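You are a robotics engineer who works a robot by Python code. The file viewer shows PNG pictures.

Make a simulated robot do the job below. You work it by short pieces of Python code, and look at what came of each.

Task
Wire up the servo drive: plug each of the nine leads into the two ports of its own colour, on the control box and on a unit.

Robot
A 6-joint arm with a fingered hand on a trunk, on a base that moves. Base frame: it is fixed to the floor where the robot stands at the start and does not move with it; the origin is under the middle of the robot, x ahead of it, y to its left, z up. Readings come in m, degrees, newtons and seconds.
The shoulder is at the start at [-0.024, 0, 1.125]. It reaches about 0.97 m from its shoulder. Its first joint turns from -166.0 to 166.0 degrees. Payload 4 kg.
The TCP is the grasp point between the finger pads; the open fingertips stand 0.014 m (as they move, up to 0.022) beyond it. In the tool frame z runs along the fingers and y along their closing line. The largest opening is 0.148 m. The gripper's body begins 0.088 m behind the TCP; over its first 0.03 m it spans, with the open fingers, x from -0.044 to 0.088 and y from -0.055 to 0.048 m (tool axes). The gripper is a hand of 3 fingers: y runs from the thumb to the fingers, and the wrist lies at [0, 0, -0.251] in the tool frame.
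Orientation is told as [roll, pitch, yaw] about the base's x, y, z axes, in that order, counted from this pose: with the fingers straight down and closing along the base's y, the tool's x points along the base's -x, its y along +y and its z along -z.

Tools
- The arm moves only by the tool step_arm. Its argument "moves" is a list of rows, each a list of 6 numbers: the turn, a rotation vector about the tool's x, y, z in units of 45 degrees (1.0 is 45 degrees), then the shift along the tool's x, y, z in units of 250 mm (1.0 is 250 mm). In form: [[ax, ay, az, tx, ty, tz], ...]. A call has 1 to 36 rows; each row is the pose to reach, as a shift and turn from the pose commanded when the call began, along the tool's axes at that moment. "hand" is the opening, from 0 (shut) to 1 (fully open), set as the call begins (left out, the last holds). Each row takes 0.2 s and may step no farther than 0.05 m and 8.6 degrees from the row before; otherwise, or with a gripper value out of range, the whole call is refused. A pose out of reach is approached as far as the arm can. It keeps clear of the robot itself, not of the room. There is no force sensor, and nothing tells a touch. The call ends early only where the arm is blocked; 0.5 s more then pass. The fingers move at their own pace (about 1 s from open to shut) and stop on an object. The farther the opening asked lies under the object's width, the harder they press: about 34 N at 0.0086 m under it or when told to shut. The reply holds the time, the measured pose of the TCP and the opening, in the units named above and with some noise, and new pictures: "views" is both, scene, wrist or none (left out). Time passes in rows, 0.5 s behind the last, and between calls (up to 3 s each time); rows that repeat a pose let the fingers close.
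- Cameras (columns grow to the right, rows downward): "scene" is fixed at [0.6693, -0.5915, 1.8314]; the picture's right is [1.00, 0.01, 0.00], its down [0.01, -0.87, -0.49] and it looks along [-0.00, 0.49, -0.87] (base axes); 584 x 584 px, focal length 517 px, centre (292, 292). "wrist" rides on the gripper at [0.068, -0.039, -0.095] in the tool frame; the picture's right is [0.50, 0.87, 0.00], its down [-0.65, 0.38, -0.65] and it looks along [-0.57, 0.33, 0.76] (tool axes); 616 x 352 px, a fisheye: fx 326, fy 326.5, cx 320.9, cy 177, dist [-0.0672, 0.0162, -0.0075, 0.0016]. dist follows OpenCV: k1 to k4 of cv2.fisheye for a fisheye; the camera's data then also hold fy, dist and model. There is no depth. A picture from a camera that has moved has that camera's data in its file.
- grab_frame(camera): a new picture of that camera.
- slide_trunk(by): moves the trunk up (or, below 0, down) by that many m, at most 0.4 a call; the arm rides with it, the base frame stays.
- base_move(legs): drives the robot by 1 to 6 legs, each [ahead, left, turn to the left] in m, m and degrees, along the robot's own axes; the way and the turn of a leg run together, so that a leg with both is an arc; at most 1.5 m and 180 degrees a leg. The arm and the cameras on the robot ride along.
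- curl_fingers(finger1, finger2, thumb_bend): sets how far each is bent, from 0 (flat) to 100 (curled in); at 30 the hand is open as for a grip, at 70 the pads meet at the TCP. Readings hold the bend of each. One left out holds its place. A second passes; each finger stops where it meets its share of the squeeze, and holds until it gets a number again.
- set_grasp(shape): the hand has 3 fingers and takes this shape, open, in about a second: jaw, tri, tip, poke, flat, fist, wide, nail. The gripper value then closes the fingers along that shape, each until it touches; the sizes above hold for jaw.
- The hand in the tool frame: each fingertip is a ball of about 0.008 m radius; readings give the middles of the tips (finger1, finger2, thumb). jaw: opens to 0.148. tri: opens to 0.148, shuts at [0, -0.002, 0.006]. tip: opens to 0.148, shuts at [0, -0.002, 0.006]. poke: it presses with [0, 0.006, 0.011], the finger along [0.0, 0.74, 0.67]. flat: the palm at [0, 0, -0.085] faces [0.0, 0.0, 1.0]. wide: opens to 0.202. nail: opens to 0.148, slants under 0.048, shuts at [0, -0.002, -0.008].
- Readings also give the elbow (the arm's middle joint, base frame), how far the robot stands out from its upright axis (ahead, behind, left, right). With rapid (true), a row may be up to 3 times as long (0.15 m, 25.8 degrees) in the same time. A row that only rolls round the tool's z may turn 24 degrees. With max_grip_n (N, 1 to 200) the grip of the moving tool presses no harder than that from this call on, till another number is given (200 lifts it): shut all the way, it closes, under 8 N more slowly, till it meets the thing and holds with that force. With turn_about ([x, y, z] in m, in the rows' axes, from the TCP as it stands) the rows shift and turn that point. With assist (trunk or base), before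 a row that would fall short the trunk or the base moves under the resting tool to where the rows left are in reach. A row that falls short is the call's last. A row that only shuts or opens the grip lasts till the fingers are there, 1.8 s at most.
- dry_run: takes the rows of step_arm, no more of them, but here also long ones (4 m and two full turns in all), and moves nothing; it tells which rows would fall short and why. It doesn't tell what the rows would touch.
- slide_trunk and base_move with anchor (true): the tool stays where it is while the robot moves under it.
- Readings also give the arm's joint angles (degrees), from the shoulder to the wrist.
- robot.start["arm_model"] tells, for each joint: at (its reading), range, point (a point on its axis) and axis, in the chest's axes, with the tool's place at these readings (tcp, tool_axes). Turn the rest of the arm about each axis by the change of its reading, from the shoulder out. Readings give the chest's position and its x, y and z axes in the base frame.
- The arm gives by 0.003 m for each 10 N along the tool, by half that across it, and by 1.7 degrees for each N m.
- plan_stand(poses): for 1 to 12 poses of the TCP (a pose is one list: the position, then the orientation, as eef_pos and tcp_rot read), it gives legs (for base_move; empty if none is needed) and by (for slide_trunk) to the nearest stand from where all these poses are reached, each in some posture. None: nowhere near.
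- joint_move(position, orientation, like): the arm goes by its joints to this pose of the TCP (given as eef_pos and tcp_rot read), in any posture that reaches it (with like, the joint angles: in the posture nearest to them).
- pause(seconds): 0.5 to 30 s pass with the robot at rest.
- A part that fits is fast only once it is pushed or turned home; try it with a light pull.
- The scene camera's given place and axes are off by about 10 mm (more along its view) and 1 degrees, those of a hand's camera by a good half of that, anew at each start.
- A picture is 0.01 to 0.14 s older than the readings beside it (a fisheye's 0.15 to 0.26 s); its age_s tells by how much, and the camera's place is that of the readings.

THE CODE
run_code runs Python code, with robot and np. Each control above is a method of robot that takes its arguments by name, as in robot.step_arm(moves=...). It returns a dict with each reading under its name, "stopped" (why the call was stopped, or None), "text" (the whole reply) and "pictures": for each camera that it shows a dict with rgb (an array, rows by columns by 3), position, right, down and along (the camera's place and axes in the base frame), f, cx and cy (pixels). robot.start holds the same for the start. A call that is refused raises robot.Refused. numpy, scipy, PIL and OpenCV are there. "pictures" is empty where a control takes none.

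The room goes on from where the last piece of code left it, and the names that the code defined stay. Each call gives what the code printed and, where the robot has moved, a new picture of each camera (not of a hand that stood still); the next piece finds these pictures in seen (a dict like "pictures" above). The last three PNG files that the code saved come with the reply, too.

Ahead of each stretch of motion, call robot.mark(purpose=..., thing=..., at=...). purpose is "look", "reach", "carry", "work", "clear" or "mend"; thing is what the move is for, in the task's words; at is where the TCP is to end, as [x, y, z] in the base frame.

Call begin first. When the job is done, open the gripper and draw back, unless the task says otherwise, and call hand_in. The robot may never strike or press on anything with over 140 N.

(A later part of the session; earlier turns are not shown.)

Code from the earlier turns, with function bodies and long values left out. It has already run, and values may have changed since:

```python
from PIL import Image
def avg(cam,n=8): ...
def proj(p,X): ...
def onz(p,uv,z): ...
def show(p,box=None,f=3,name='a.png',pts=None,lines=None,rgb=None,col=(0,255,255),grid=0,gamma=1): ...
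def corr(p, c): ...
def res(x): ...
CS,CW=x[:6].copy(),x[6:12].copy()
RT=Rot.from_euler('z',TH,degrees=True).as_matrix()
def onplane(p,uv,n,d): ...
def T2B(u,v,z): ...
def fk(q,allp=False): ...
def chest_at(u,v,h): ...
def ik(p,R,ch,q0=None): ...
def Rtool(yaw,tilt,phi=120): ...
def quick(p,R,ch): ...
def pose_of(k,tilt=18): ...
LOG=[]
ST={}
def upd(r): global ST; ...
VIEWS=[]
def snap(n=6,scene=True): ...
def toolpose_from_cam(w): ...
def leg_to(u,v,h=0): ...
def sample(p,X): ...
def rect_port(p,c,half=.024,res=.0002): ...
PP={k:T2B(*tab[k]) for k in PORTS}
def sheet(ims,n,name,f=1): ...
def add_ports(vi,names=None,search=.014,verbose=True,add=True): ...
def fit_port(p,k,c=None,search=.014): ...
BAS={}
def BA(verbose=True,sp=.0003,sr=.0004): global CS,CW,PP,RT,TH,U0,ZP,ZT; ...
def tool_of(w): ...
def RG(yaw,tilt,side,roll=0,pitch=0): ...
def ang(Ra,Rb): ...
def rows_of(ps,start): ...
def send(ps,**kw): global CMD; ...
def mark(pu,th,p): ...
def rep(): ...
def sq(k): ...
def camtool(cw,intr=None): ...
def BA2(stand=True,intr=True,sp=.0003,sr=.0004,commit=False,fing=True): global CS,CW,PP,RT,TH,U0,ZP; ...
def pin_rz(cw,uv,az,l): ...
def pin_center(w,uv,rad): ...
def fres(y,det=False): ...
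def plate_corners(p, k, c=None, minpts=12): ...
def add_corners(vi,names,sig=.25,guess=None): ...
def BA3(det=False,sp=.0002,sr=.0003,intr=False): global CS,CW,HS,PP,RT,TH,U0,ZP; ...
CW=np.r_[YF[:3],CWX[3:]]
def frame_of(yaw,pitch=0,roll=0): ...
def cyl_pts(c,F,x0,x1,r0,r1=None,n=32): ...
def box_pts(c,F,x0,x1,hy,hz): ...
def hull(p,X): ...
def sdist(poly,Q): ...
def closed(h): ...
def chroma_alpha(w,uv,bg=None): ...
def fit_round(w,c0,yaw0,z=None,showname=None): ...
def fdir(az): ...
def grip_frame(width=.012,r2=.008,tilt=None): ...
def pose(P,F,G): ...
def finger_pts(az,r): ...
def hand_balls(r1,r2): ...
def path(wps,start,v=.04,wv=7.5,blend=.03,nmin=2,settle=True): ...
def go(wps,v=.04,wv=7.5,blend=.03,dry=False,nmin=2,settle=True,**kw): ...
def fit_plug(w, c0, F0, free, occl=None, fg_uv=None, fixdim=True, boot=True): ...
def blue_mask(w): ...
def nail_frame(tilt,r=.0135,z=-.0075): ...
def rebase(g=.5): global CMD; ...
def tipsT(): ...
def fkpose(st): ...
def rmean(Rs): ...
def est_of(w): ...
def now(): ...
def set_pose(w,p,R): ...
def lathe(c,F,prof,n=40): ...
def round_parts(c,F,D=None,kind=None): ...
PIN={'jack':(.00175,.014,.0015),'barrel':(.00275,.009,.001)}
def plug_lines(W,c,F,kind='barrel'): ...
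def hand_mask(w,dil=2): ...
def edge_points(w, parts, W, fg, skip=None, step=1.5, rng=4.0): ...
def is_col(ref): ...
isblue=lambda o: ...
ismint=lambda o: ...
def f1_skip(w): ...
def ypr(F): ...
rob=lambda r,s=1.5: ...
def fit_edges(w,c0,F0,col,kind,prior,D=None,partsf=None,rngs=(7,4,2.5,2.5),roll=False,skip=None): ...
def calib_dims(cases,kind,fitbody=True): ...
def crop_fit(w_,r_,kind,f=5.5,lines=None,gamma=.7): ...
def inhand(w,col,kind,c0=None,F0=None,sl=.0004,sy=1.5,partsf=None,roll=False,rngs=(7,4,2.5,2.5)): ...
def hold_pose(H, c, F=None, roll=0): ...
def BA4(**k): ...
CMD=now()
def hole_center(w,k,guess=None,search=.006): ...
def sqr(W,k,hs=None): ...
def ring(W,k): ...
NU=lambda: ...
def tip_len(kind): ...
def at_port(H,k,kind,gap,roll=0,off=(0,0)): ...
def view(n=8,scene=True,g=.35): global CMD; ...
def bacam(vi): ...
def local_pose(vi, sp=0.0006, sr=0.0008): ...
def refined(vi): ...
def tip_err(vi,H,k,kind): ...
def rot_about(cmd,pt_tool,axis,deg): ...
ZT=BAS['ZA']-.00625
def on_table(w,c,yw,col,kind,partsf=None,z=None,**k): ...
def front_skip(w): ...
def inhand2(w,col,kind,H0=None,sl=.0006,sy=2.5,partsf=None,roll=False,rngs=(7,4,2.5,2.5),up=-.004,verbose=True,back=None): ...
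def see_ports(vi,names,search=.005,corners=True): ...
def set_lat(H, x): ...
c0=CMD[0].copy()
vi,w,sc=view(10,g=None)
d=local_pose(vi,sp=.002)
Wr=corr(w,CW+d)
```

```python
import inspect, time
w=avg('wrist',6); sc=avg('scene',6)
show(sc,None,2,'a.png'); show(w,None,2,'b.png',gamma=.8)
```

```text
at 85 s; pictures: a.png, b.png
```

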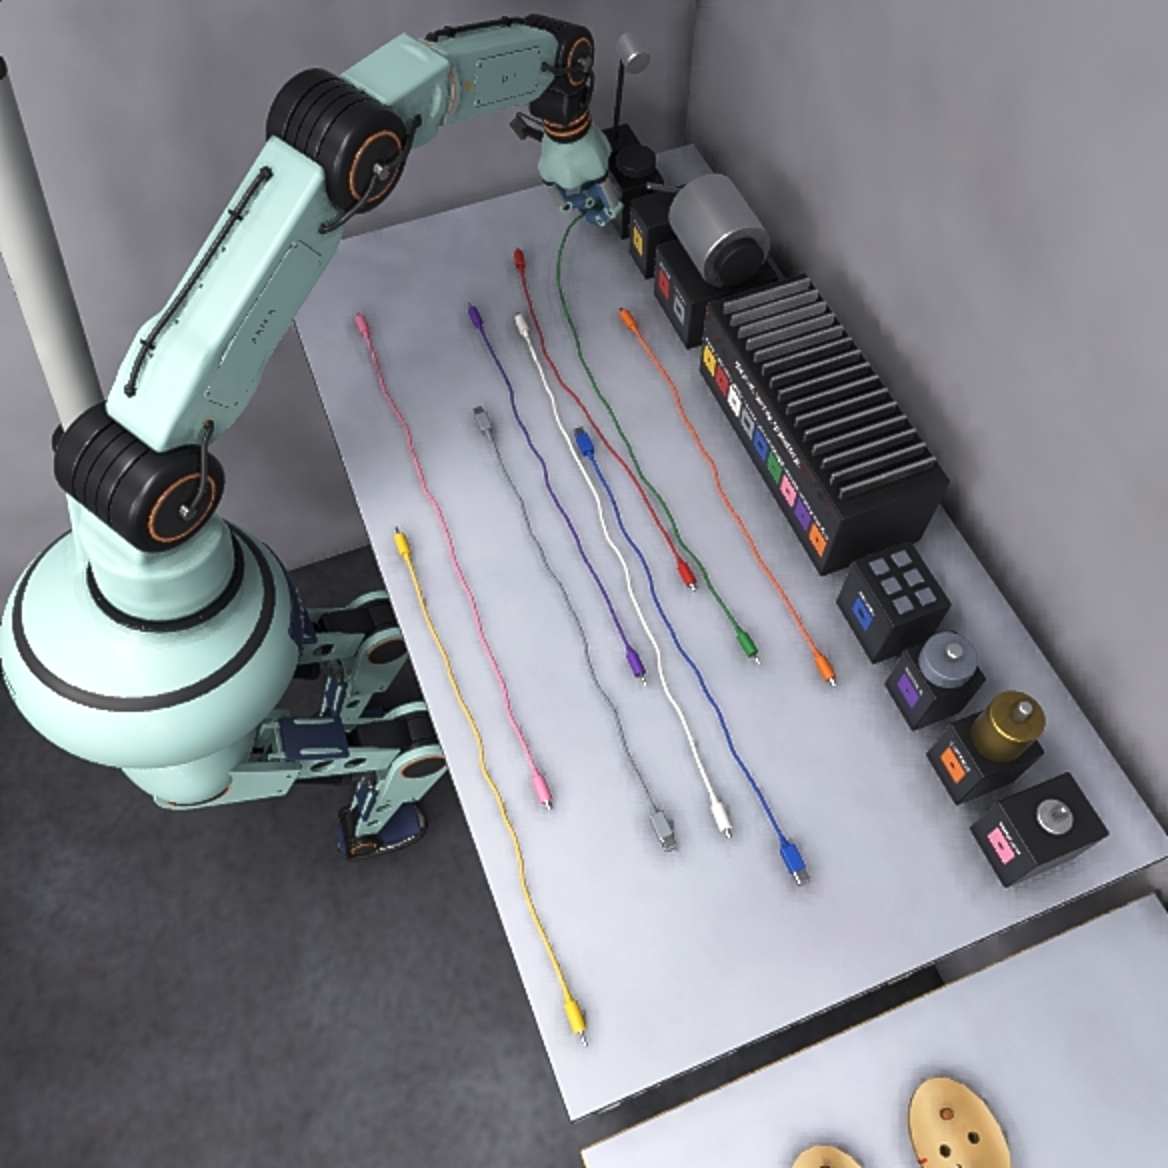

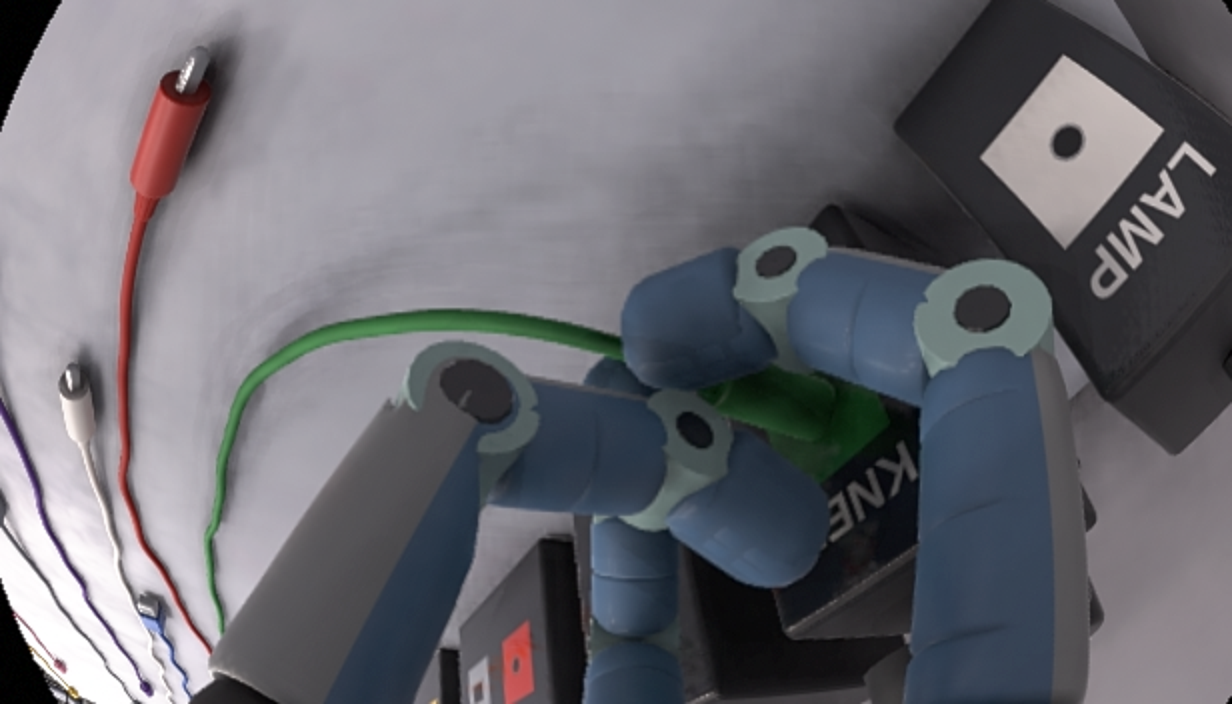

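```python
Ct=camtool(CW)
# thumb pins (near face x=+0.009), finger1 pins (near face y = tip y - 0.009)
for nm,uv in[('thumb PIP',(475/2,393/2)),('thumb DIP',(695/2,430/2))]:
    print(nm,(onplane(Ct,np.array([uv]),[1,0,0],.0095)[0]*1000).round(1))
t1=np.array(ST['fingertips'][0])
for nm,uv in[('f1 DIP',(775/2,262/2)),('f1 PIP',(982/2,308/2))]:
    for n_ in([0,1,0],[-.5,.866,0],[-.26,.966,0],[.26,.966,0]):
        n_=np.array(n_); print(nm,n_,(onplane(Ct,np.array([uv]),n_,t1@n_-.0095)[0]*1000+n_*9.5).round(1))
for L in LOG[-60:]: print(L['clock'],L['shape'],L['bend'],L['fingertips'])
sc=avg('scene',10); show(sc,(280,200,420,350),7,'a.png')
```

```text
thumb PIP [  9.5 -26.7 -40.3]
thumb DIP [  9.5   5.  -31.3]
f1 DIP [0 1 0] [ 41.1   3.1 -38.5]
f1 DIP [-0.5    0.866  0.   ] [ 26.7  13.9 -16.1]
f1 DIP [-0.26   0.966  0.   ] [ 33.    9.8 -25.4]
f1 DIP [0.26  0.966 0.   ] [ 52.9  -9.  -60.4]
f1 PIP [0 1 0] [ 56.9   3.1 -64.3]
f1 PIP [-0.5    0.866  0.   ] [ 46.   25.  -41.2]
f1 PIP [-0.26   0.966  0.   ] [ 51.3  14.7 -52.4]
f1 PIP [0.26  0.966 0.   ] [ 63.3 -11.7 -78.9]
2.2 jaw [30.0, 30.0, 30.0] [[0.0706, 0.0404, 0.0054], [-0.0714, 0.0413, 0.0056], [0.0, -0.0822, 0.0061]]
4.2 jaw [30.0, 30.0, 30.0] [[0.0706, 0.0404, 0.0054], [-0.0714, 0.0413, 0.0056], [0.0, -0.0822, 0.0061]]
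7.5 jaw [56.0, 56.0, 56.0] [[0.0293, 0.0166, 0.0056], [-0.0286, 0.0172, 0.0056], [0.0004, -0.0333, 0.0066]]
8.8 fingers [62.0, 62.0, 100.0] [[0.0201, 0.0104, 0.0058], [-0.0198, 0.0112, 0.006], [-0.0004, 0.029, -0.0378]]
9.7 fingers [56.0, 70.0, 100.0] [[0.0298, 0.0162, 0.0064], [-0.0064, 0.004, 0.0061], [0.0001, 0.0279, -0.0396]]
11.2 fingers [56.0, 70.0, 100.0] [[0.0298, 0.0162, 0.0064], [-0.0064, 0.004, 0.0061], [-0.0002, 0.0283, -0.0392]]
12.7 fingers [56.0, 70.0, 100.0] [[0.028, 0.0183, 0.0046], [-0.0064, 0.004, 0.0061], [-0.0002, 0.0283, -0.0392]]
13.6 fingers [59.0, 70.0, 100.0] [[0.0235, 0.0149, 0.0069], [-0.0064, 0.004, 0.0061], [-0.0002, 0.0283, -0.0392]]
14.3 fingers [61.0, 70.0, 100.0] [[0.0205, 0.0123, 0.0069], [-0.0064, 0.004, 0.0061], [-0.0002, 0.0283, -0.0392]]
15.6 fingers [65.0, 69.0, 100.0] [[0.0127, 0.0082, 0.008], [-0.0077, 0.0035, 0.0072], [0.0006, 0.0286, -0.0405]]
17.4 fingers [68.0, 71.0, 100.0] [[0.0085, 0.0043, 0.0065], [-0.0026, 0.0053, 0.0055], [-0.0001, 0.0292, -0.0393]]
19.1 fingers [70.0, 69.0, 100.0] [[0.006, 0.0036, 0.0061], [-0.0083, 0.0046, 0.0061], [0.0004, 0.0277, -0.0399]]
20.0 nail [31.0, 31.0, 31.0] [[0.0691, 0.04, 0.0069], [-0.0695, 0.0398, 0.0072], [0.0006, -0.0773, 0.0079]]
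23.7 nail [70.0, 70.0, 58.0] [[0.0158, 0.0089, -0.0066], [-0.0151, 0.0099, -0.0083], [0.0, -0.0185, -0.0077]]
25.5 nail [68.0, 67.0, 56.0] [[0.0188, 0.0117, -0.0083], [-0.0192, 0.0105, -0.0078], [0.0005, -0.0222, -0.0082]]
26.7 fingers [68.0, 67.0, 88.0] [[0.0188, 0.0117, -0.0083], [-0.0192, 0.0105, -0.0078], [0.0, -0.0005, -0.0139]]
28.4 fingers [68.0, 67.0, 100.0] [[0.0188, 0.0117, -0.0083], [-0.0192, 0.0105, -0.0078], [0.0001, 0.0253, -0.041]]
29.9 fingers [68.0, 67.0, 100.0] [[0.0188, 0.0117, -0.0083], [-0.0192, 0.0105, -0.0078], [0.0001, 0.0279, -0.0398]]
31.3 fingers [68.0, 67.0, 100.0] [[0.0188, 0.0117, -0.0083], [-0.0192, 0.0105, -0.0078], [0.0, 0.0283, -0.0379]]
32.4 fingers [68.0, 67.0, 100.0] [[0.0188, 0.0117, -0.0083], [-0.0192, 0.0105, -0.0078], [-0.0002, 0.028, -0.0382]]
33.3 fingers [69.0, 69.0, 100.0] [[0.0173, 0.0098, -0.0085], [-0.017, 0.0104, -0.0071], [-0.0002, 0.028, -0.0382]]
34.2 fingers [69.0, 69.0, 100.0] [[0.0173, 0.0098, -0.0085], [-0.017, 0.0104, -0.0071], [-0.0001, 0.0269, -0.0423]]
35.1 fingers [71.0, 70.0, 100.0] [[0.0148, 0.0093, -0.007], [-0.015, 0.0088, -0.0072], [-0.0002, 0.027, -0.0406]]
36.0 fingers [70.0, 70.0, 100.0] [[0.0138, 0.0086, -0.0061], [-0.015, 0.0093, -0.0065], [-0.0003, 0.0277, -0.0404]]
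36.9 fingers [71.0, 71.0, 100.0] [[0.012, 0.0069, -0.0046], [-0.0129, 0.0074, -0.005], [-0.0003, 0.0277, -0.0404]]
38.5 fingers [70.0, 70.0, 100.0] [[0.0119, 0.0051, -0.0018], [-0.012, 0.0055, -0.0017], [-0.0002, 0.0268, -0.0429]]
41.9 fingers [71.0, 70.0, 100.0] [[0.0119, 0.0051, -0.0018], [-0.0123, 0.005, -0.0009], [-0.0002, 0.0268, -0.0429]]
43.9 fingers [71.0, 70.0, 100.0] [[0.0119, 0.0051, -0.0018], [-0.0123, 0.005, -0.0009], [-0.0002, 0.0268, -0.0429]]
45.4 fingers [71.0, 70.0, 100.0] [[0.0119, 0.0051, -0.0018], [-0.0123, 0.005, -0.0009], [-0.0002, 0.0268, -0.0429]]
47.1 fingers [71.0, 71.0, 100.0] [[0.0123, 0.0044, -0.0019], [-0.0122, 0.0046, -0.0023], [-0.0002, 0.0268, -0.0429]]
49.4 fingers [71.0, 71.0, 100.0] [[0.0123, 0.0044, -0.0019], [-0.0122, 0.0046, -0.0023], [-0.0002, 0.0268, -0.0429]]
50.2 fingers [71.0, 71.0, 100.0] [[0.0123, 0.0044, -0.0019], [-0.0122, 0.0046, -0.0023], [0.0, 0.0263, -0.0414]]
51.5 fingers [71.0, 71.0, 100.0] [[0.0113, 0.0006, -0.0006], [-0.0125, 0.0034, -0.0003], [-0.0005, 0.0278, -0.0413]]
53.6 fingers [72.0, 71.0, 100.0] [[0.0112, -0.0016, -0.0016], [-0.0116, 0.0019, -0.001], [0.0009, 0.0239, -0.0435]]
55.4 fingers [72.0, 71.0, 100.0] [[0.0112, -0.0016, -0.0016], [-0.0112, 0.0012, -0.002], [0.0002, 0.029, -0.0384]]
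57.1 fingers [73.0, 72.0, 100.0] [[0.0091, -0.0026, -0.0029], [-0.0107, 0.0, -0.0026], [-0.0008, 0.0279, -0.039]]
57.5 fingers [73.0, 72.0, 100.0] [[0.0091, -0.0026, -0.0029], [-0.0107, 0.0, -0.0026], [-0.0007, 0.029, -0.0383]]
58.4 fingers [73.0, 72.0, 100.0] [[0.0109, -0.0042, -0.0028], [-0.0118, -0.0009, -0.0029], [0.0004, 0.0278, -0.0396]]
60.0 fingers [74.0, 73.0, 100.0] [[0.0098, -0.0058, -0.0057], [-0.0108, -0.0036, -0.0034], [0.0002, 0.0262, -0.0436]]
63.0 fingers [74.0, 73.0, 100.0] [[0.0103, -0.0083, -0.0052], [-0.0084, 0.0011, -0.0034], [-0.0002, 0.0281, -0.0401]]
64.7 nail [69.0, 70.0, 57.0] [[0.0167, 0.0093, -0.0069], [-0.0156, 0.0091, -0.008], [0.0007, -0.0186, -0.0076]]
65.7 fingers [69.0, 70.0, 100.0] [[0.0167, 0.0093, -0.0069], [-0.0156, 0.0091, -0.008], [-0.0003, 0.0275, -0.037]]
67.1 fingers [69.0, 70.0, 100.0] [[0.0167, 0.0093, -0.0069], [-0.0156, 0.0091, -0.008], [-0.0006, 0.028, -0.0388]]
68.6 fingers [69.0, 70.0, 100.0] [[0.0167, 0.0093, -0.0069], [-0.0156, 0.0091, -0.008], [-0.0006, 0.028, -0.0388]]
69.7 fingers [77.0, 76.0, 100.0] [[0.0081, 0.0, -0.0139], [-0.0093, 0.0003, -0.0128], [0.0005, 0.0275, -0.0403]]
71.0 fingers [77.0, 76.0, 100.0] [[0.0081, 0.0, -0.0139], [-0.0092, 0.0007, -0.013], [0.0005, 0.0275, -0.0403]]
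73.5 fingers [77.0, 76.0, 100.0] [[0.0081, 0.0, -0.0139], [-0.0089, 0.0006, -0.0129], [0.0005, 0.0275, -0.0403]]
75.4 fingers [77.0, 76.0, 100.0] [[0.0081, 0.0, -0.0139], [-0.0089, -0.0005, -0.0139], [0.0005, 0.0275, -0.0403]]
77.0 fingers [77.0, 76.0, 100.0] [[0.0081, 0.0, -0.0139], [-0.0089, -0.0005, -0.0139], [0.0005, 0.0275, -0.0403]]
78.5 fingers [77.0, 77.0, 100.0] [[0.0083, -0.0006, -0.0141], [-0.0106, -0.001, -0.0142], [0.0005, 0.0275, -0.0403]]
80.4 fingers [78.0, 77.0, 100.0] [[0.0081, -0.0031, -0.0144], [-0.0094, -0.0025, -0.0153], [0.0001, 0.0248, -0.0451]]
82.1 fingers [76.0, 76.0, 100.0] [[0.0085, -0.0003, -0.0139], [-0.0079, -0.0002, -0.0121], [0.0, 0.0274, -0.0408]]
83.5 fingers [76.0, 76.0, 100.0] [[0.0083, 0.0007, -0.0131], [-0.0075, 0.002, -0.0116], [0.0001, 0.0285, -0.04]]
85.1 fingers [76.0, 75.0, 99.0] [[0.0081, 0.0031, -0.0134], [-0.008, 0.0051, -0.0103], [-0.0003, 0.0258, -0.0389]]
at 85 s; pictures: a.png
```

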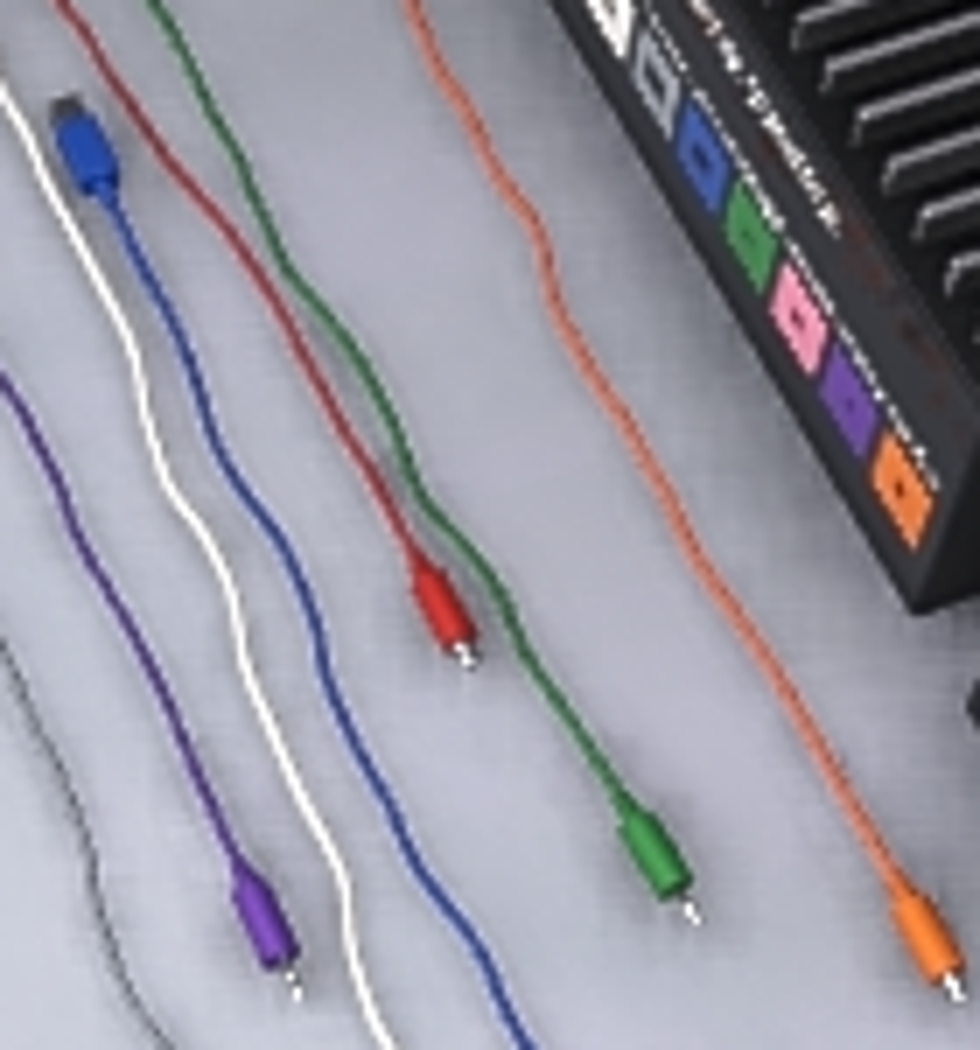

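```python
vi,w,sc=view(10,True,None)
W=corr(w,CW); c=onz(W,np.array([[86,67.]]),BAS['ZA'])[0]; c2=onz(W,np.array([[72,105.]]),BAS['ZA'])[0]; d=(c-c2)@RT; yw=np.degrees(np.arctan2(d[1],d[0])); print(c@RT,yw)
r_=on_table(w,c,yw,'red','barrel'); r_=on_table(w,r_['c'],r_['yaw'],'red','barrel'); rL=r_
Image.fromarray(np.vstack([np.array(show(w,(40,10,140,120),7,None,lines=plug_lines(W,r_['c'],r_['F'],'barrel'),gamma=.8))])).save('a.png')
print([(i,(tool_of(v[0])[0]@RT).round(3).tolist()) for i,v in enumerate(VIEWS)])
```

```text
[0.69662823 0.23537395 0.82666026] 75.49033427020684
red on table [0.6953 0.2345 0.8267] 77.9 rms 0.38 n 112
red on table [0.6953 0.2345 0.8267] 77.9 rms 0.38 n 111
[(0, [0.302, -0.314, 1.183]), (1, [0.302, -0.314, 1.054]), (2, [0.629, -0.401, 1.052]), (3, [0.772, 0.072, 0.919]), (4, [0.771, 0.072, 0.919]), (5, [0.771, 0.072, 0.919]), (6, [0.801, 0.07, 0.854]), (7, [0.798, 0.069, 0.834]), (8, [0.798, 0.069, 0.836]), (9, [0.772, 0.054, 0.884]), (10, [0.772, 0.054, 0.884]), (11, [0.753, 0.049, 0.899]), (12, [0.733, 0.106, 0.842]), (13, [0.734, 0.106, 0.824]), (14, [0.733, 0.106, 0.819]), (15, [0.734, 0.106, 0.818]), (16, [0.733, 0.105, 0.819]), (17, [0.733, 0.105, 0.819]), (18, [0.733, 0.105, 0.82]), (19, [0.734, 0.107, 0.822]), (20, [0.735, 0.106, 0.838]), (21, [0.755, 0.108, 0.865]), (22, [0.754, 0.251, 0.866]), (23, [0.804, 0.246, 0.866]), (24, [0.814, 0.248, 0.866]), (25, [0.816, 0.247, 0.867]), (26, [0.815, 0.247, 0.867]), (27, [0.821, 0.247, 0.868]), (28, [0.822, 0.247, 0.868]), (29, [0.826, 0.247, 0.868]), (30, [0.829, 0.248, 0.868]), (31, [0.765, 0.277, 0.831]), (32, [0.751, 0.246, 0.847]), (33, [0.755, 0.259, 0.831]), (34, [0.753, 0.258, 0.823]), (35, [0.754, 0.258, 0.843]), (36, [0.788, 0.247, 0.856]), (37, [0.799, 0.246, 0.856]), (38, [0.799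, 0.246, 0.854]), (39, [0.806, 0.247, 0.853]), (40, [0.815, 0.248, 0.854]), (41, [0.81, 0.246, 0.854]), (42, [0.807, 0.247, 0.854]), (43, [0.799, 0.246, 0.854]), (44, [0.799, 0.246, 0.854])]
at 85 s; pictures: a.png
```

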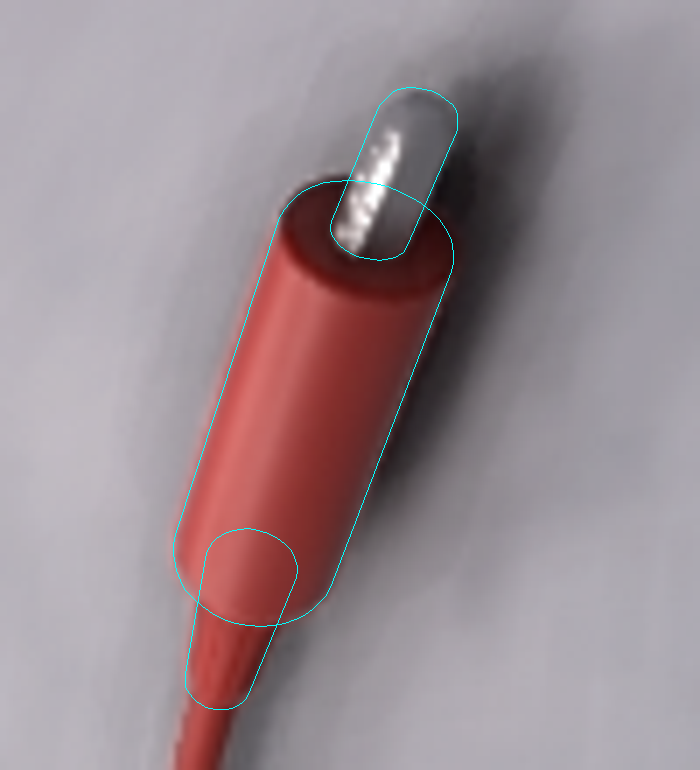

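```python
UP=np.array([0,0,1.]); EU,EV=RT[:,0],RT[:,1]
KIND={'green':'jack','pur':'jack','yel':'jack','or':'barrel','red':'barrel','wh':'barrel','pink':'barrel','bl':'usb','grey':'usb'}
TILT=24; GB=nail_frame(TILT,r=.0115)
def grip_pose(c,yaw,back=.0185,h=.0112,off=(0,0,0),dyaw=0,roll=0):
    F=frame_of(yaw); P=np.r_[c[:2],ZT+h]-back*F[:,0]+F@np.array(off,float); return pose(P,frame_of(yaw+dyaw,0,roll),GB)
HOV=(-.005,.009,.021)
def lift(cmd,dz,du=0,dv=0): return cmd[0]+dz*UP+du*RT[:,0]+dv*RT[:,1],cmd[1]
print(ZT,BAS['ZA'])
hv=grip_pose(rL['c'],rL['yaw'],off=HOV)
w1=lift(CMD,.03,-.012)
Hn=dict(ct=np.array([0,0,-.0135])+nail_frame(21)[1]@[.021,0,-.003],Ft=nail_frame(21)[1],kind='barrel')
go([w1,hv,grip_pose(rL['c'],rL['yaw']),at_port(Hn,'u_red','barrel',.01)],dry=True)
print(ST['joint angles'])
```

```text
0.8204102550704201 0.8266602550704201
26 every row is in reach
fingertips at the last pose, as now bent (base frame): [[0.699, 0.382, 0.869], [0.707, 0.368, 0.868], [0.713, 0.379, 0.901]]
[-31.5, 42.7, 0.0, 59.1, -12.2, 61.0, 35.5]
at 85 s; pictures: scene, wrist
```

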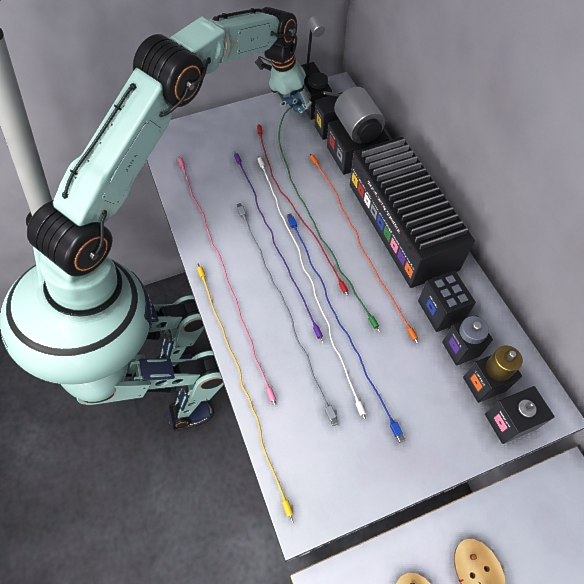

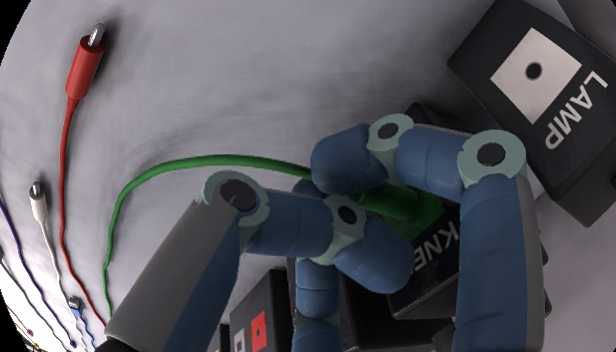

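```python
def rel_to(hv,thing,nxt,via=(),up=.03,back=.012,hand=.15):
    w1=lift(CMD,up,-back); mark('clear',thing,w1[0])
    ps=path([w1]+list(via)+[hv],CMD,.04,7.5,.02,2,True)
    n=1+int(np.argmax([np.linalg.norm(p-CMD[0])>up*.9 for p,R in ps]))
    # one flowing call; the mark for the reach is set first
    mark('reach',nxt,hv[0])
    for i in range(0,len(ps),36): send(ps[i:i+36],hand=hand,max_grip_n=28)
w1=lift(CMD,.028,-.012)
mark('clear','green lead, unit plug',w1[0]); go([w1],v=.02,nmin=3,settle=False,hand=.15,max_grip_n=28)
mark('reach','red lead, left plug',grip_pose(rL['c'],rL['yaw'])[0]); go([lift(hv,.025),hv],blend=.02)
upd(robot.curl_fingers(thumb_bend=100)); rep()
vi,w,sc=view(8); W=corr(w,CW)
show(w,None,2,'a.png',lines=plug_lines(W,rL['c'],rL['F'],'barrel'),gamma=.8); print(tipsT())
```

```text
tcp(T) [0.6804 0.2111 0.8441] err mm [-0.8 -0.2  0.7] deg [-0.18  0.04 -0.03] q [-23.6, 22.3, 0.0, 102.1, 27.1, 34.2, -76.4] bend [69.0, 69.0, 96.0] tips [[0.0169, 0.0101, -0.0076], [-0.017, 0.0099, -0.0082], [0.0002, 0.0252, -0.0343]]
[[0.6651, 0.2206, 0.0347], [0.6982, 0.2131, 0.0352]]
at 91 s; pictures: scene, wrist, a.png
```

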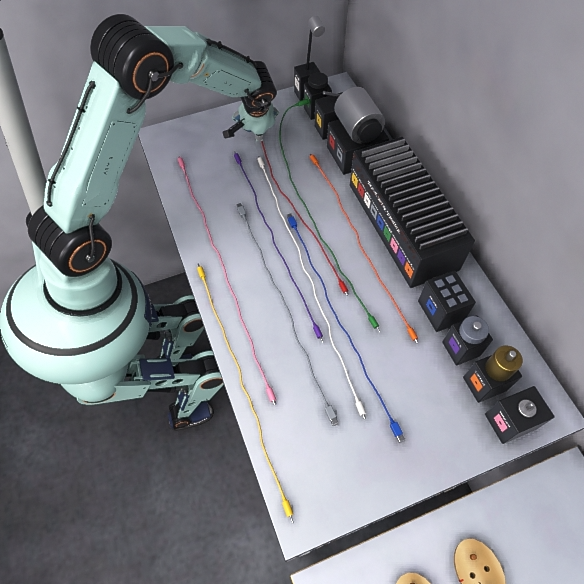

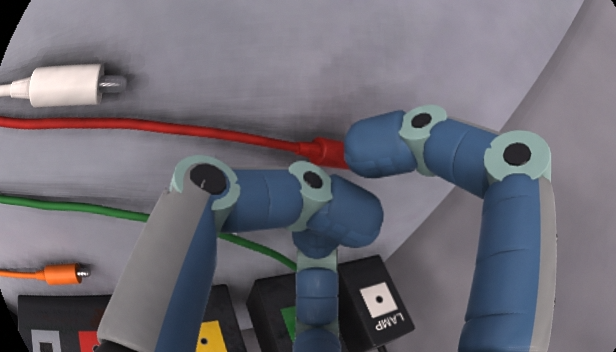

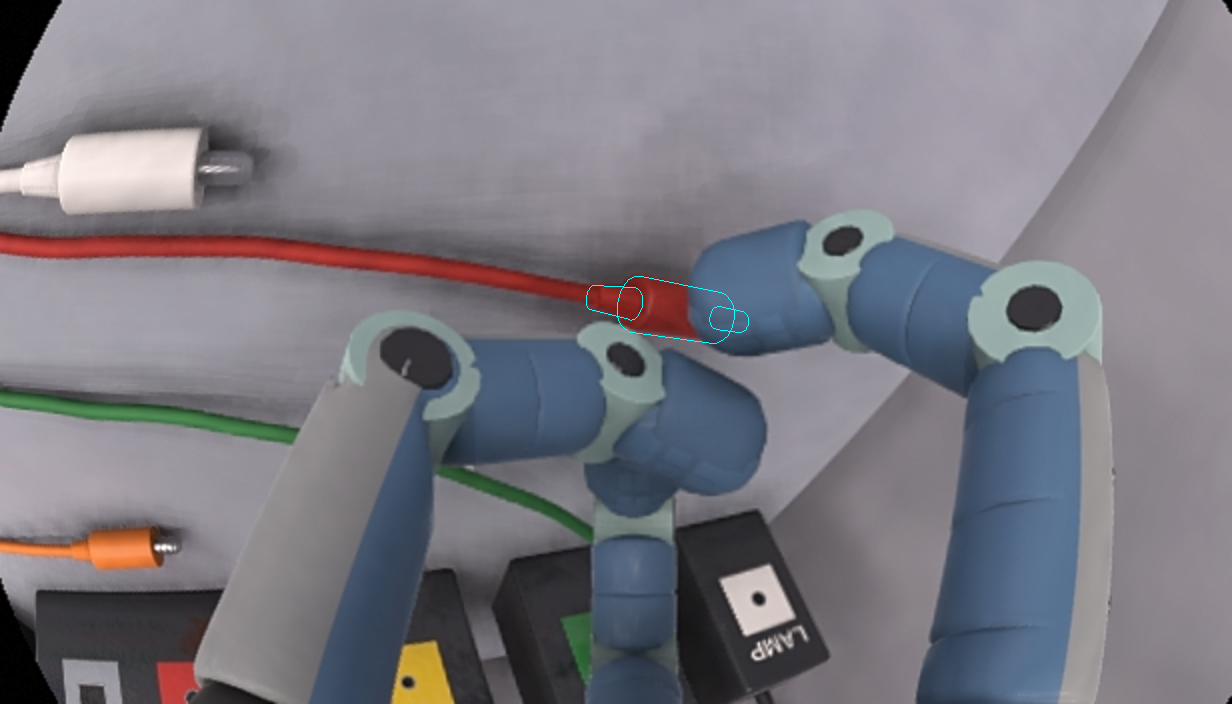

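```python
COLF={'wh':lambda c:c.min()>165 and c[0]>=c[2]-4}
def colf(col): return COLF.get(col,col)
r2=on_table(w,rL['c'],rL['yaw'],'red','barrel',skip=front_skip(w))
c=onz(W,np.array([[67,86.]]),BAS['ZA'])[0]; rw=on_table(w,c,88,COLF['wh'],'barrel'); rw=on_table(w,rw['c'],rw['yaw'],COLF['wh'],'barrel')
c=onz(W,np.array([[62,274.]]),BAS['ZA'])[0]; ro=on_table(w,c,90,'or','barrel')
print(w['f32'][86,67],w['f32'][70,67],w['f32'][102,67],w['f32'][55,67])
sheet([crop_fit(w,r2,'barrel'),crop_fit(w,rw,'barrel',gamma=1.3),crop_fit(w,ro,'barrel')],2,'a.png')
```

```text
red on table [0.6948 0.2344 0.8266] 77.9 rms 0.27 n 61
 on table [0.6578 0.1213 0.8266] 86.8 rms 0.45 n 100
 on table [0.6578 0.1212 0.8266] 86.8 rms 0.45 n 100
or on table [0.7886 0.0784 0.8266] 96.0 rms 0.41 n 76
[245.25  229.25  223.125] [219.375 203.875 199.875] [169.5  157.75 154.25] [96.375 93.875 99.125]
at 91 s; pictures: a.png
```

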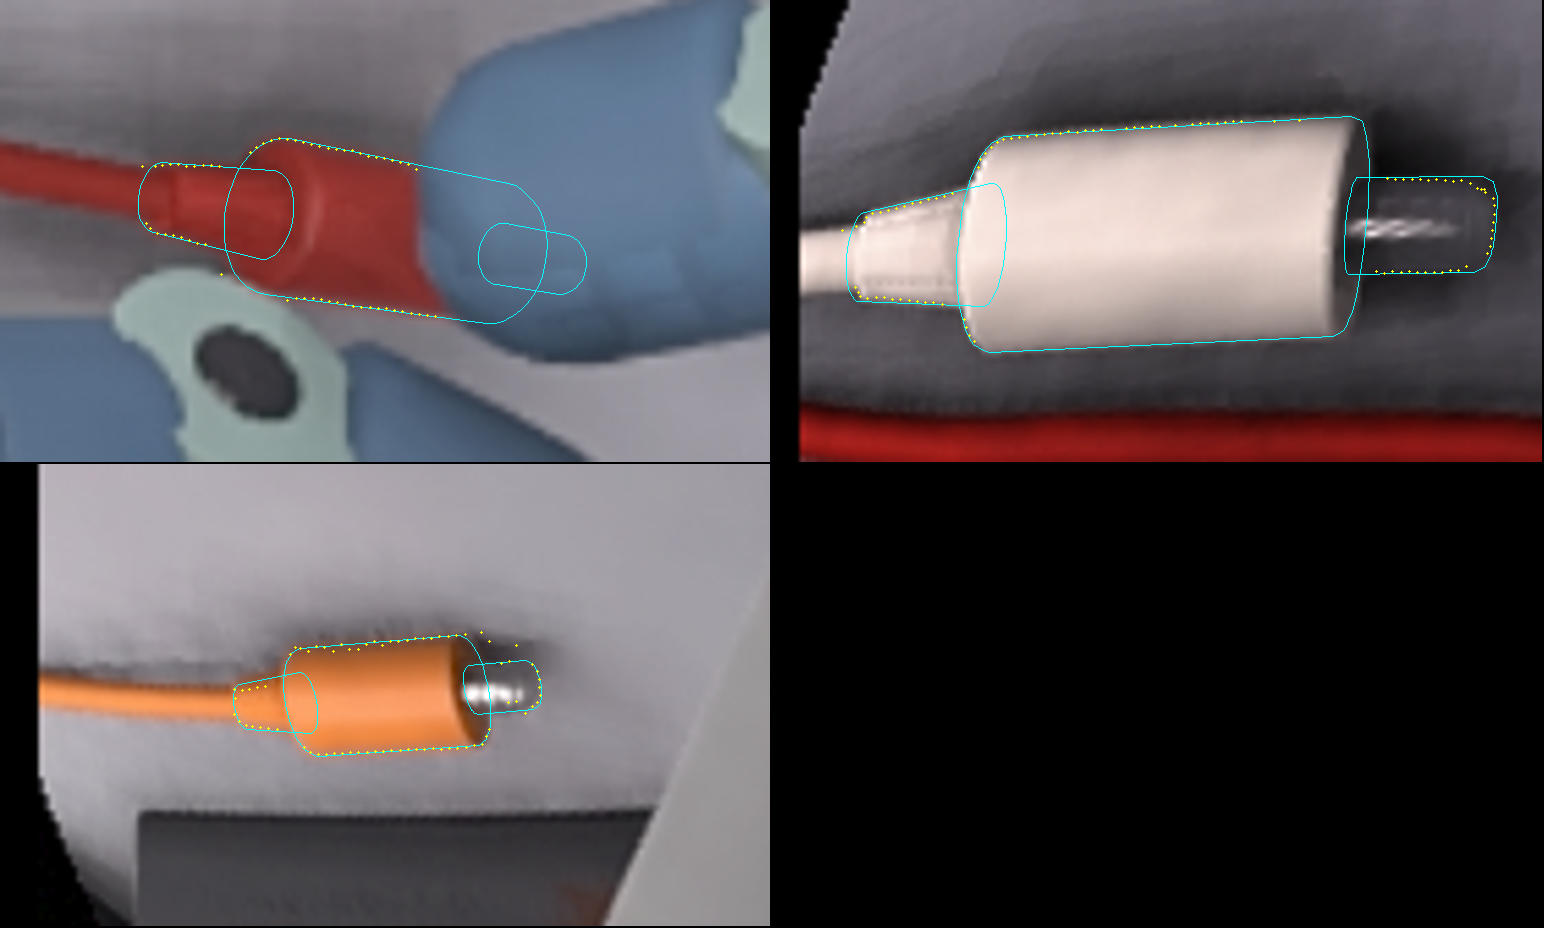

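```python
PIN['barrel']=(.0027,.0092,.0016); COLF['wh']=lambda c:c[0]>135 and 6<c[0]-c[2]<45 and abs(c[1]-c[2])<18
def descend(c,yaw,**k):
    g=grip_pose(c,yaw,**k); go([lift(g,.009),g],v=.012,blend=.008,nmin=4); return g
g=descend(r2['c'],r2['yaw']); rep(); print(tipsT())
vi,w,sc=view(6,False,None); W=corr(w,CW)
r3=on_table(w,r2['c'],r2['yaw'],'red','barrel',skip=front_skip(w))
show(w,(250,90,490,270),5,'a.png',lines=plug_lines(W,r2['c'],r2['F'],'barrel'),gamma=.8)
```

```text
tcp(T) [0.6911 0.214  0.823 ] err mm [ 0.6 -0.2  0.6] deg [-0.22 -0.   -0.06] q [-23.2, 25.6, 0.0, 100.3, 28.3, 33.0, -78.1] bend [69.0, 69.0, 100.0] tips [[0.0169, 0.0101, -0.0076], [-0.017, 0.0099, -0.0082], [0.0, 0.029, -0.0392]]
[[0.6758, 0.2236, 0.0136], [0.7089, 0.216, 0.0141]]
red on table [0.6949 0.2347 0.8267] 77.7 rms 0.30 n 80
at 92 s; pictures: scene, wrist, a.png
```

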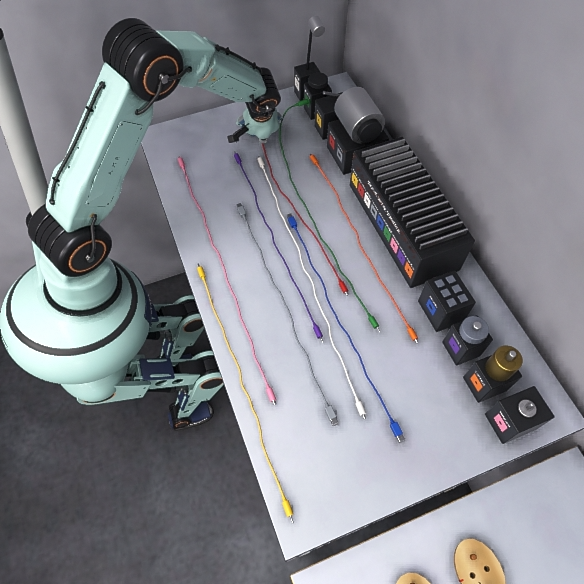

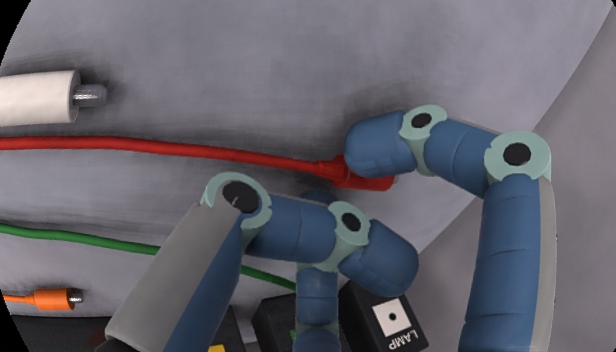

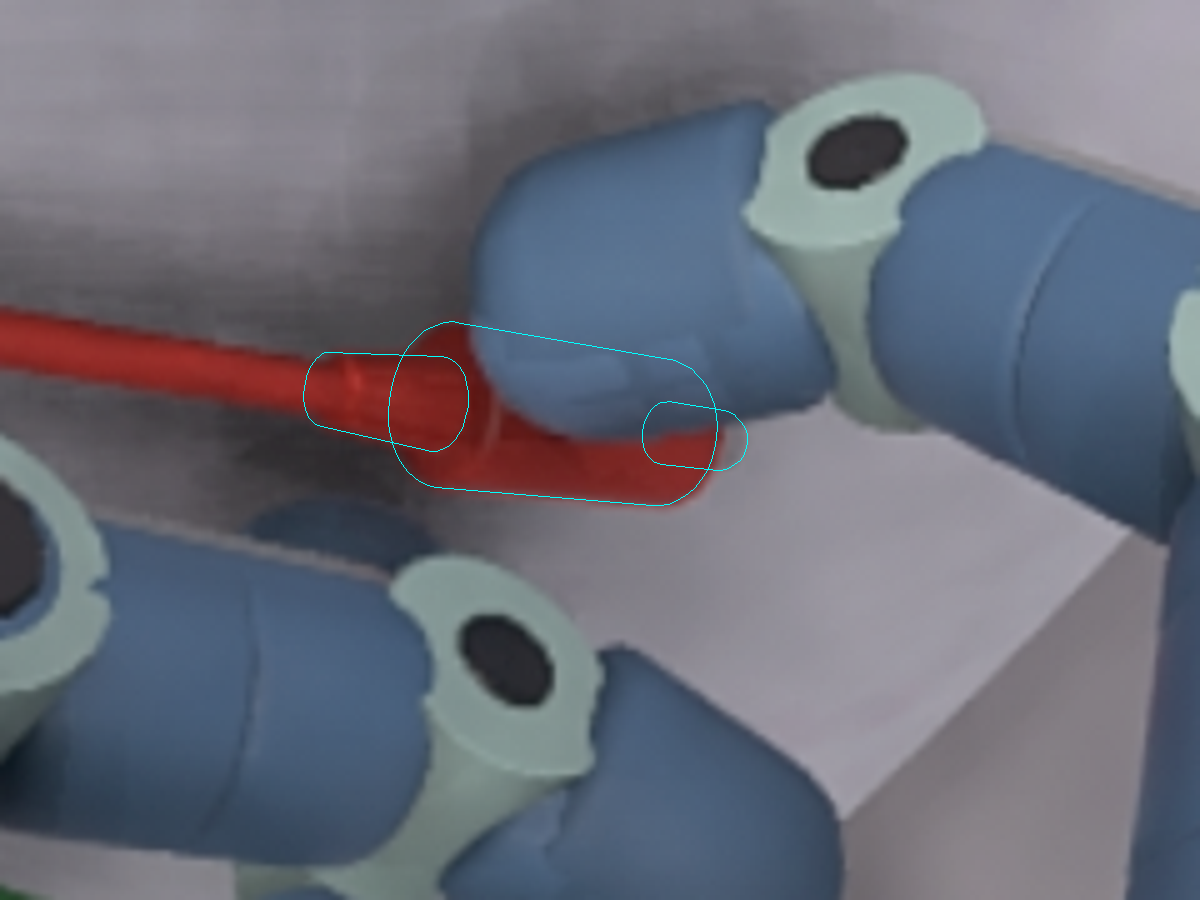

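```python
go([lift(CMD,-.001)],nmin=1,settle=False)
upd(robot.curl_fingers(finger1=100,finger2=100)); rep(); print(tipsT())
vi,w,sc=view(8,False,None); W=corr(w,CW)
H=inhand2(w,'red','barrel')
show(w,(250,90,490,270),5,'a.png',lines=plug_lines(W,H['c'],H['F'],'barrel'),gamma=.7)
```

```text
tcp(T) [0.6905 0.2146 0.8216] err mm [0.  0.5 0.2] deg [-0.21  0.02 -0.03] q [-23.2, 25.7, 0.0, 100.4, 28.4, 32.9, -78.2] bend [77.0, 77.0, 100.0] tips [[0.0081, 0.0014, -0.015], [-0.0085, 0.0018, -0.0146], [0.0, 0.0276, -0.0394]]
[[0.6816, 0.2116, 0.0155], [0.6979, 0.2087, 0.0153]]
in hand: tip [-2.4 42.   5.5] px [397.6 196.9] c rel. tips [23.  -0.2 -3.4] yaw -2.5 tilt 22.4 rms 0.55 n 51 sd [0.39 1.13 0.44] world [0.6958 0.2324 0.833 ] [75.4  1.4 -0. ]
at 94 s; pictures: scene, wrist, a.png
```

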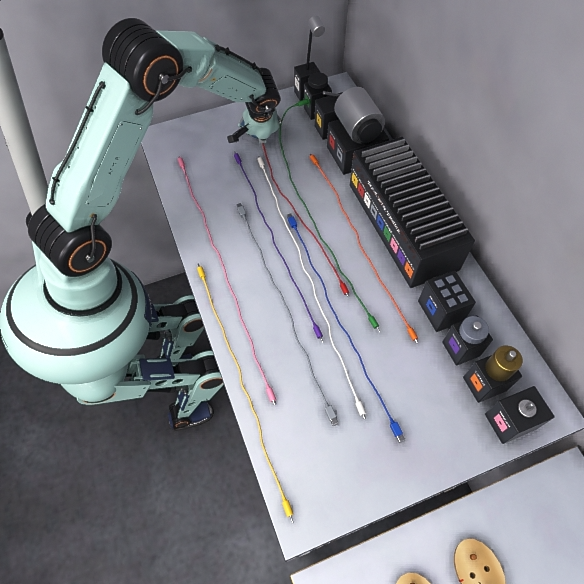

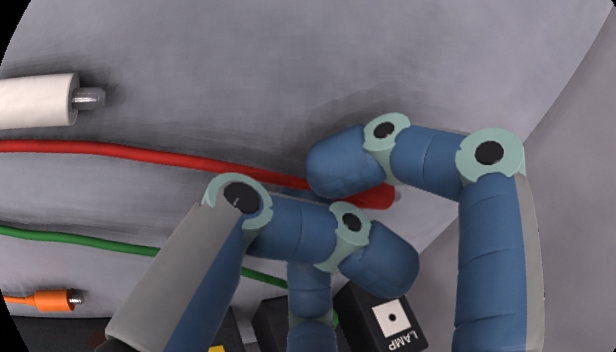

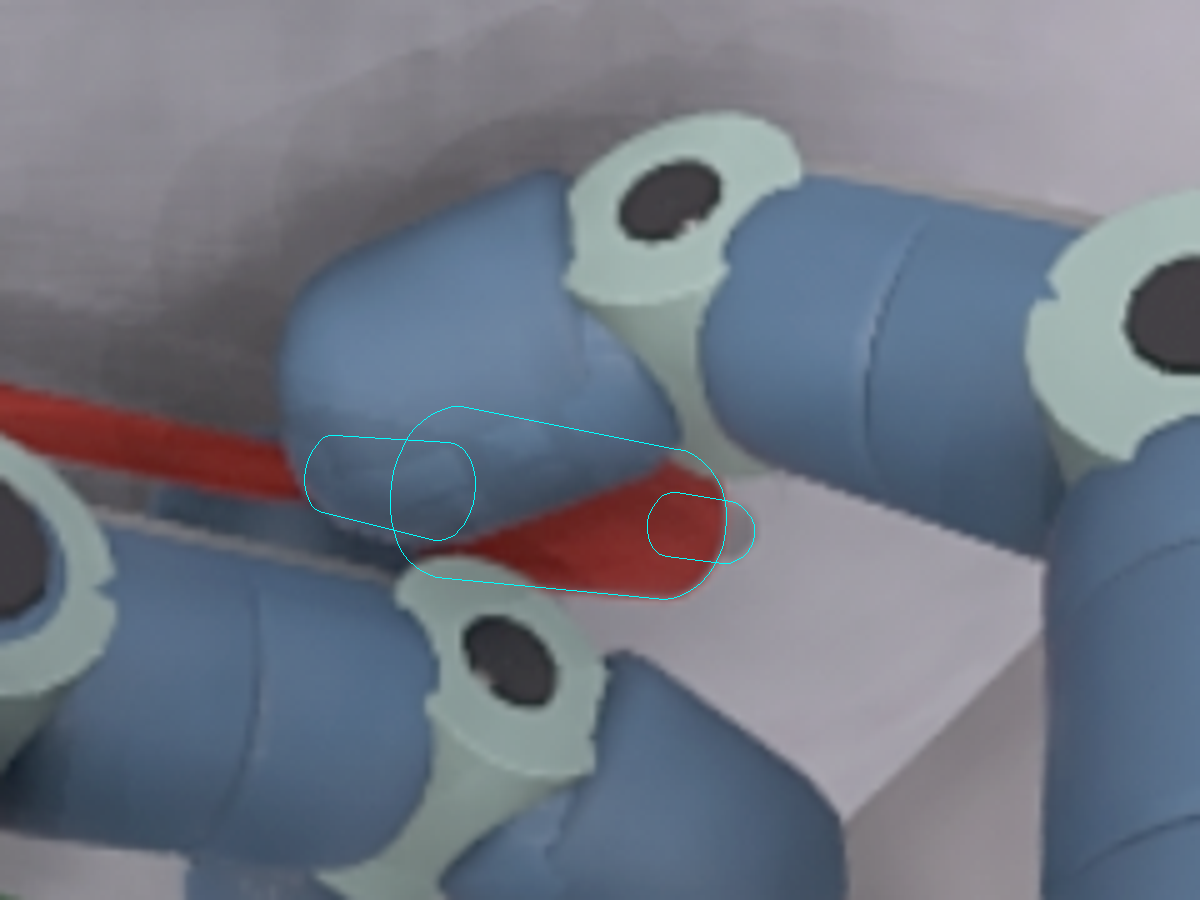

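```python
def held(H,u,v,z,yaw,pitch=0,roll=0): return hold_pose(H,T2B(u,v,z),frame_of(yaw,pitch,roll))
k='u_red'; tgt=at_port(H,k,'barrel',.009)
mark('carry','red lead, plug to the unit port',at_port(H,k,'barrel',-.009)[0])
go([held(H,.70,.228,.875,72),held(H,.755,.135,.89,28),at_port(H,k,'barrel',.03,off=(.002,.004)),tgt],blend=.025); rep()
vi,w,sc=view(10); W=corr(w,CW)
H=inhand2(w,'red','barrel',H); see_ports(vi,['u_red','u_grey','u_yel','u_green','u_white'])
print('tip err',(tip_err(vi,H,k,'barrel')*1000).round(2),local_pose(vi).round(4))
Wr=corr(w,CW+local_pose(vi))
show(w,(340,140,460,250),9,'a.png',lines=plug_lines(W,H['c'],H['F'],'barrel')+[ring(Wr,k),sqr(Wr,k)],gamma=.6)
```

```text
tcp(T) [0.7918 0.0825 0.8539] err mm [0.1 0.2 0.2] deg [ 0.02 -0.16  0.02] q [-18.5, 23.7, 0.0, 96.4, -19.7, 28.6, 30.6] bend [77.0, 77.0, 100.0] tips [[0.0081, 0.0014, -0.015], [-0.0088, 0.0005, -0.0146], [-0.0002, 0.0282, -0.0376]]
in hand: tip [-0.7 40.1  1.8] px [398.1 198.8] c rel. tips [20.3 -0.3 -2.3] yaw -0.0 tilt 20.0 rms 0.62 n 41 sd [0.77 0.2  0.4 ] world [0.8073 0.0824 0.8664] [2.5 2.4 0. ]
['u_red 0.88 [-0.2 -0.6]', 'u_yel+ 0.87 [ 1.  -0.4]']
tip err [-10.85   1.01   2.45] [ 0.0006  0.0003  0.0014 -0.0004  0.0001 -0.0005]
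at 98 s; pictures: scene, wrist, a.png
```

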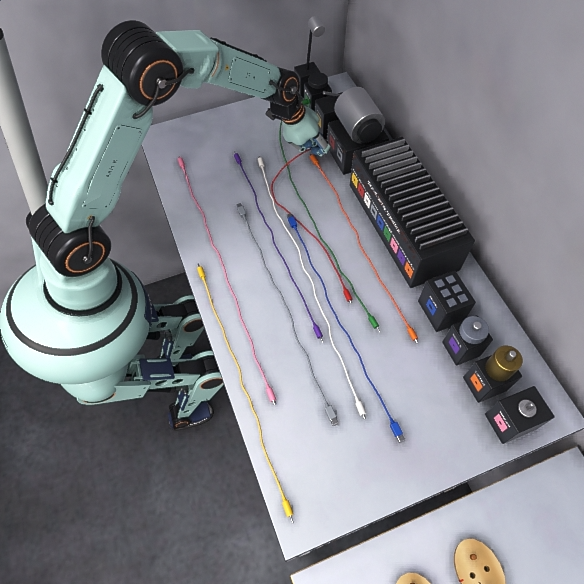

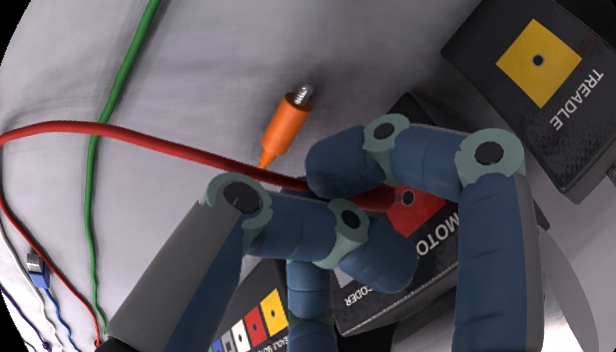

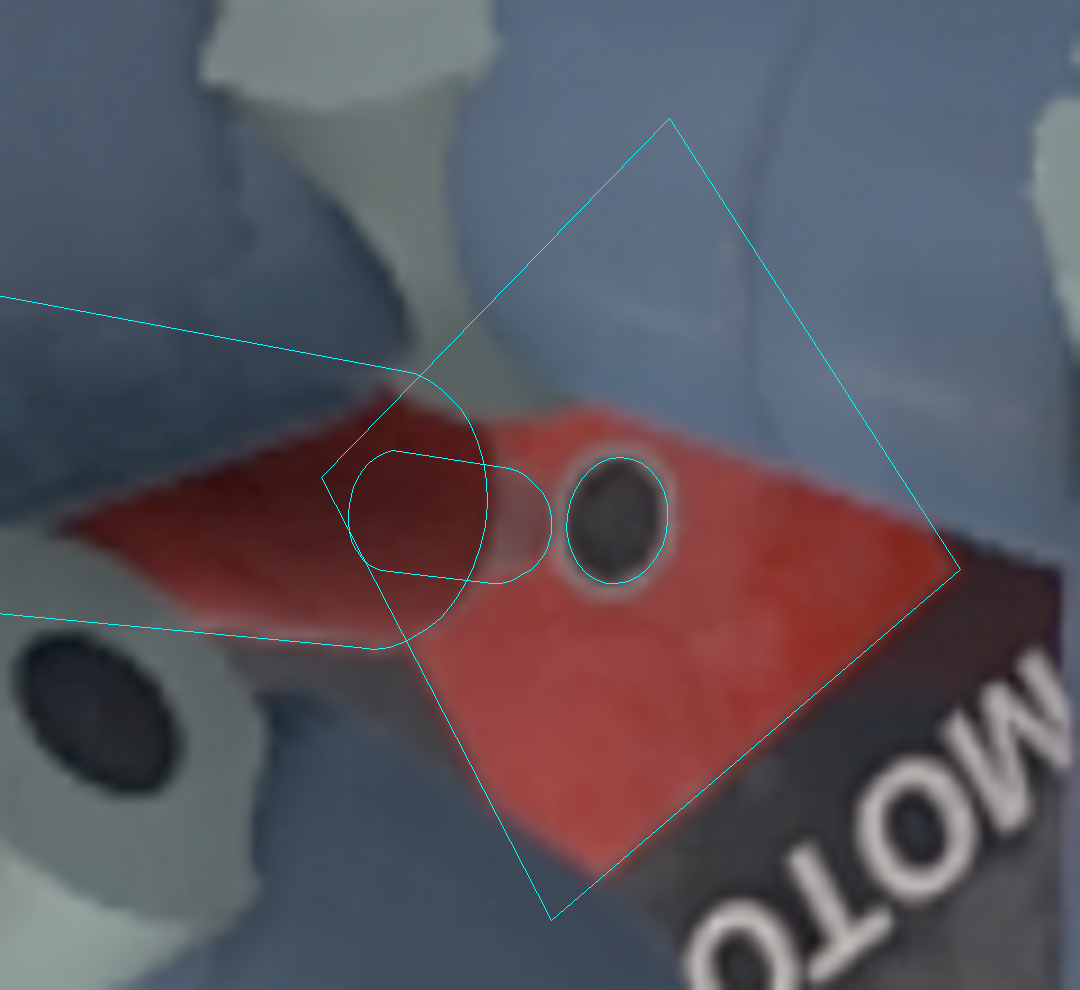

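```python
sc=avg('scene',16); S=corr(sc,CS); uv=proj(S,PP[k])[0]
a=show(sc,(uv[0]-30,uv[1]-25,uv[0]+20,uv[1]+25),14,None,gamma=.7)
w2=avg('wrist',24)
b=show(w2,(365,175,425,225),14,None,gamma=.6)
im=Image.new('RGB',(1550,700)); im.paste(a,(0,0)); im.paste(b,(705,0)); im.save('a.png')
```

```text
at 98 s; pictures: a.png
```

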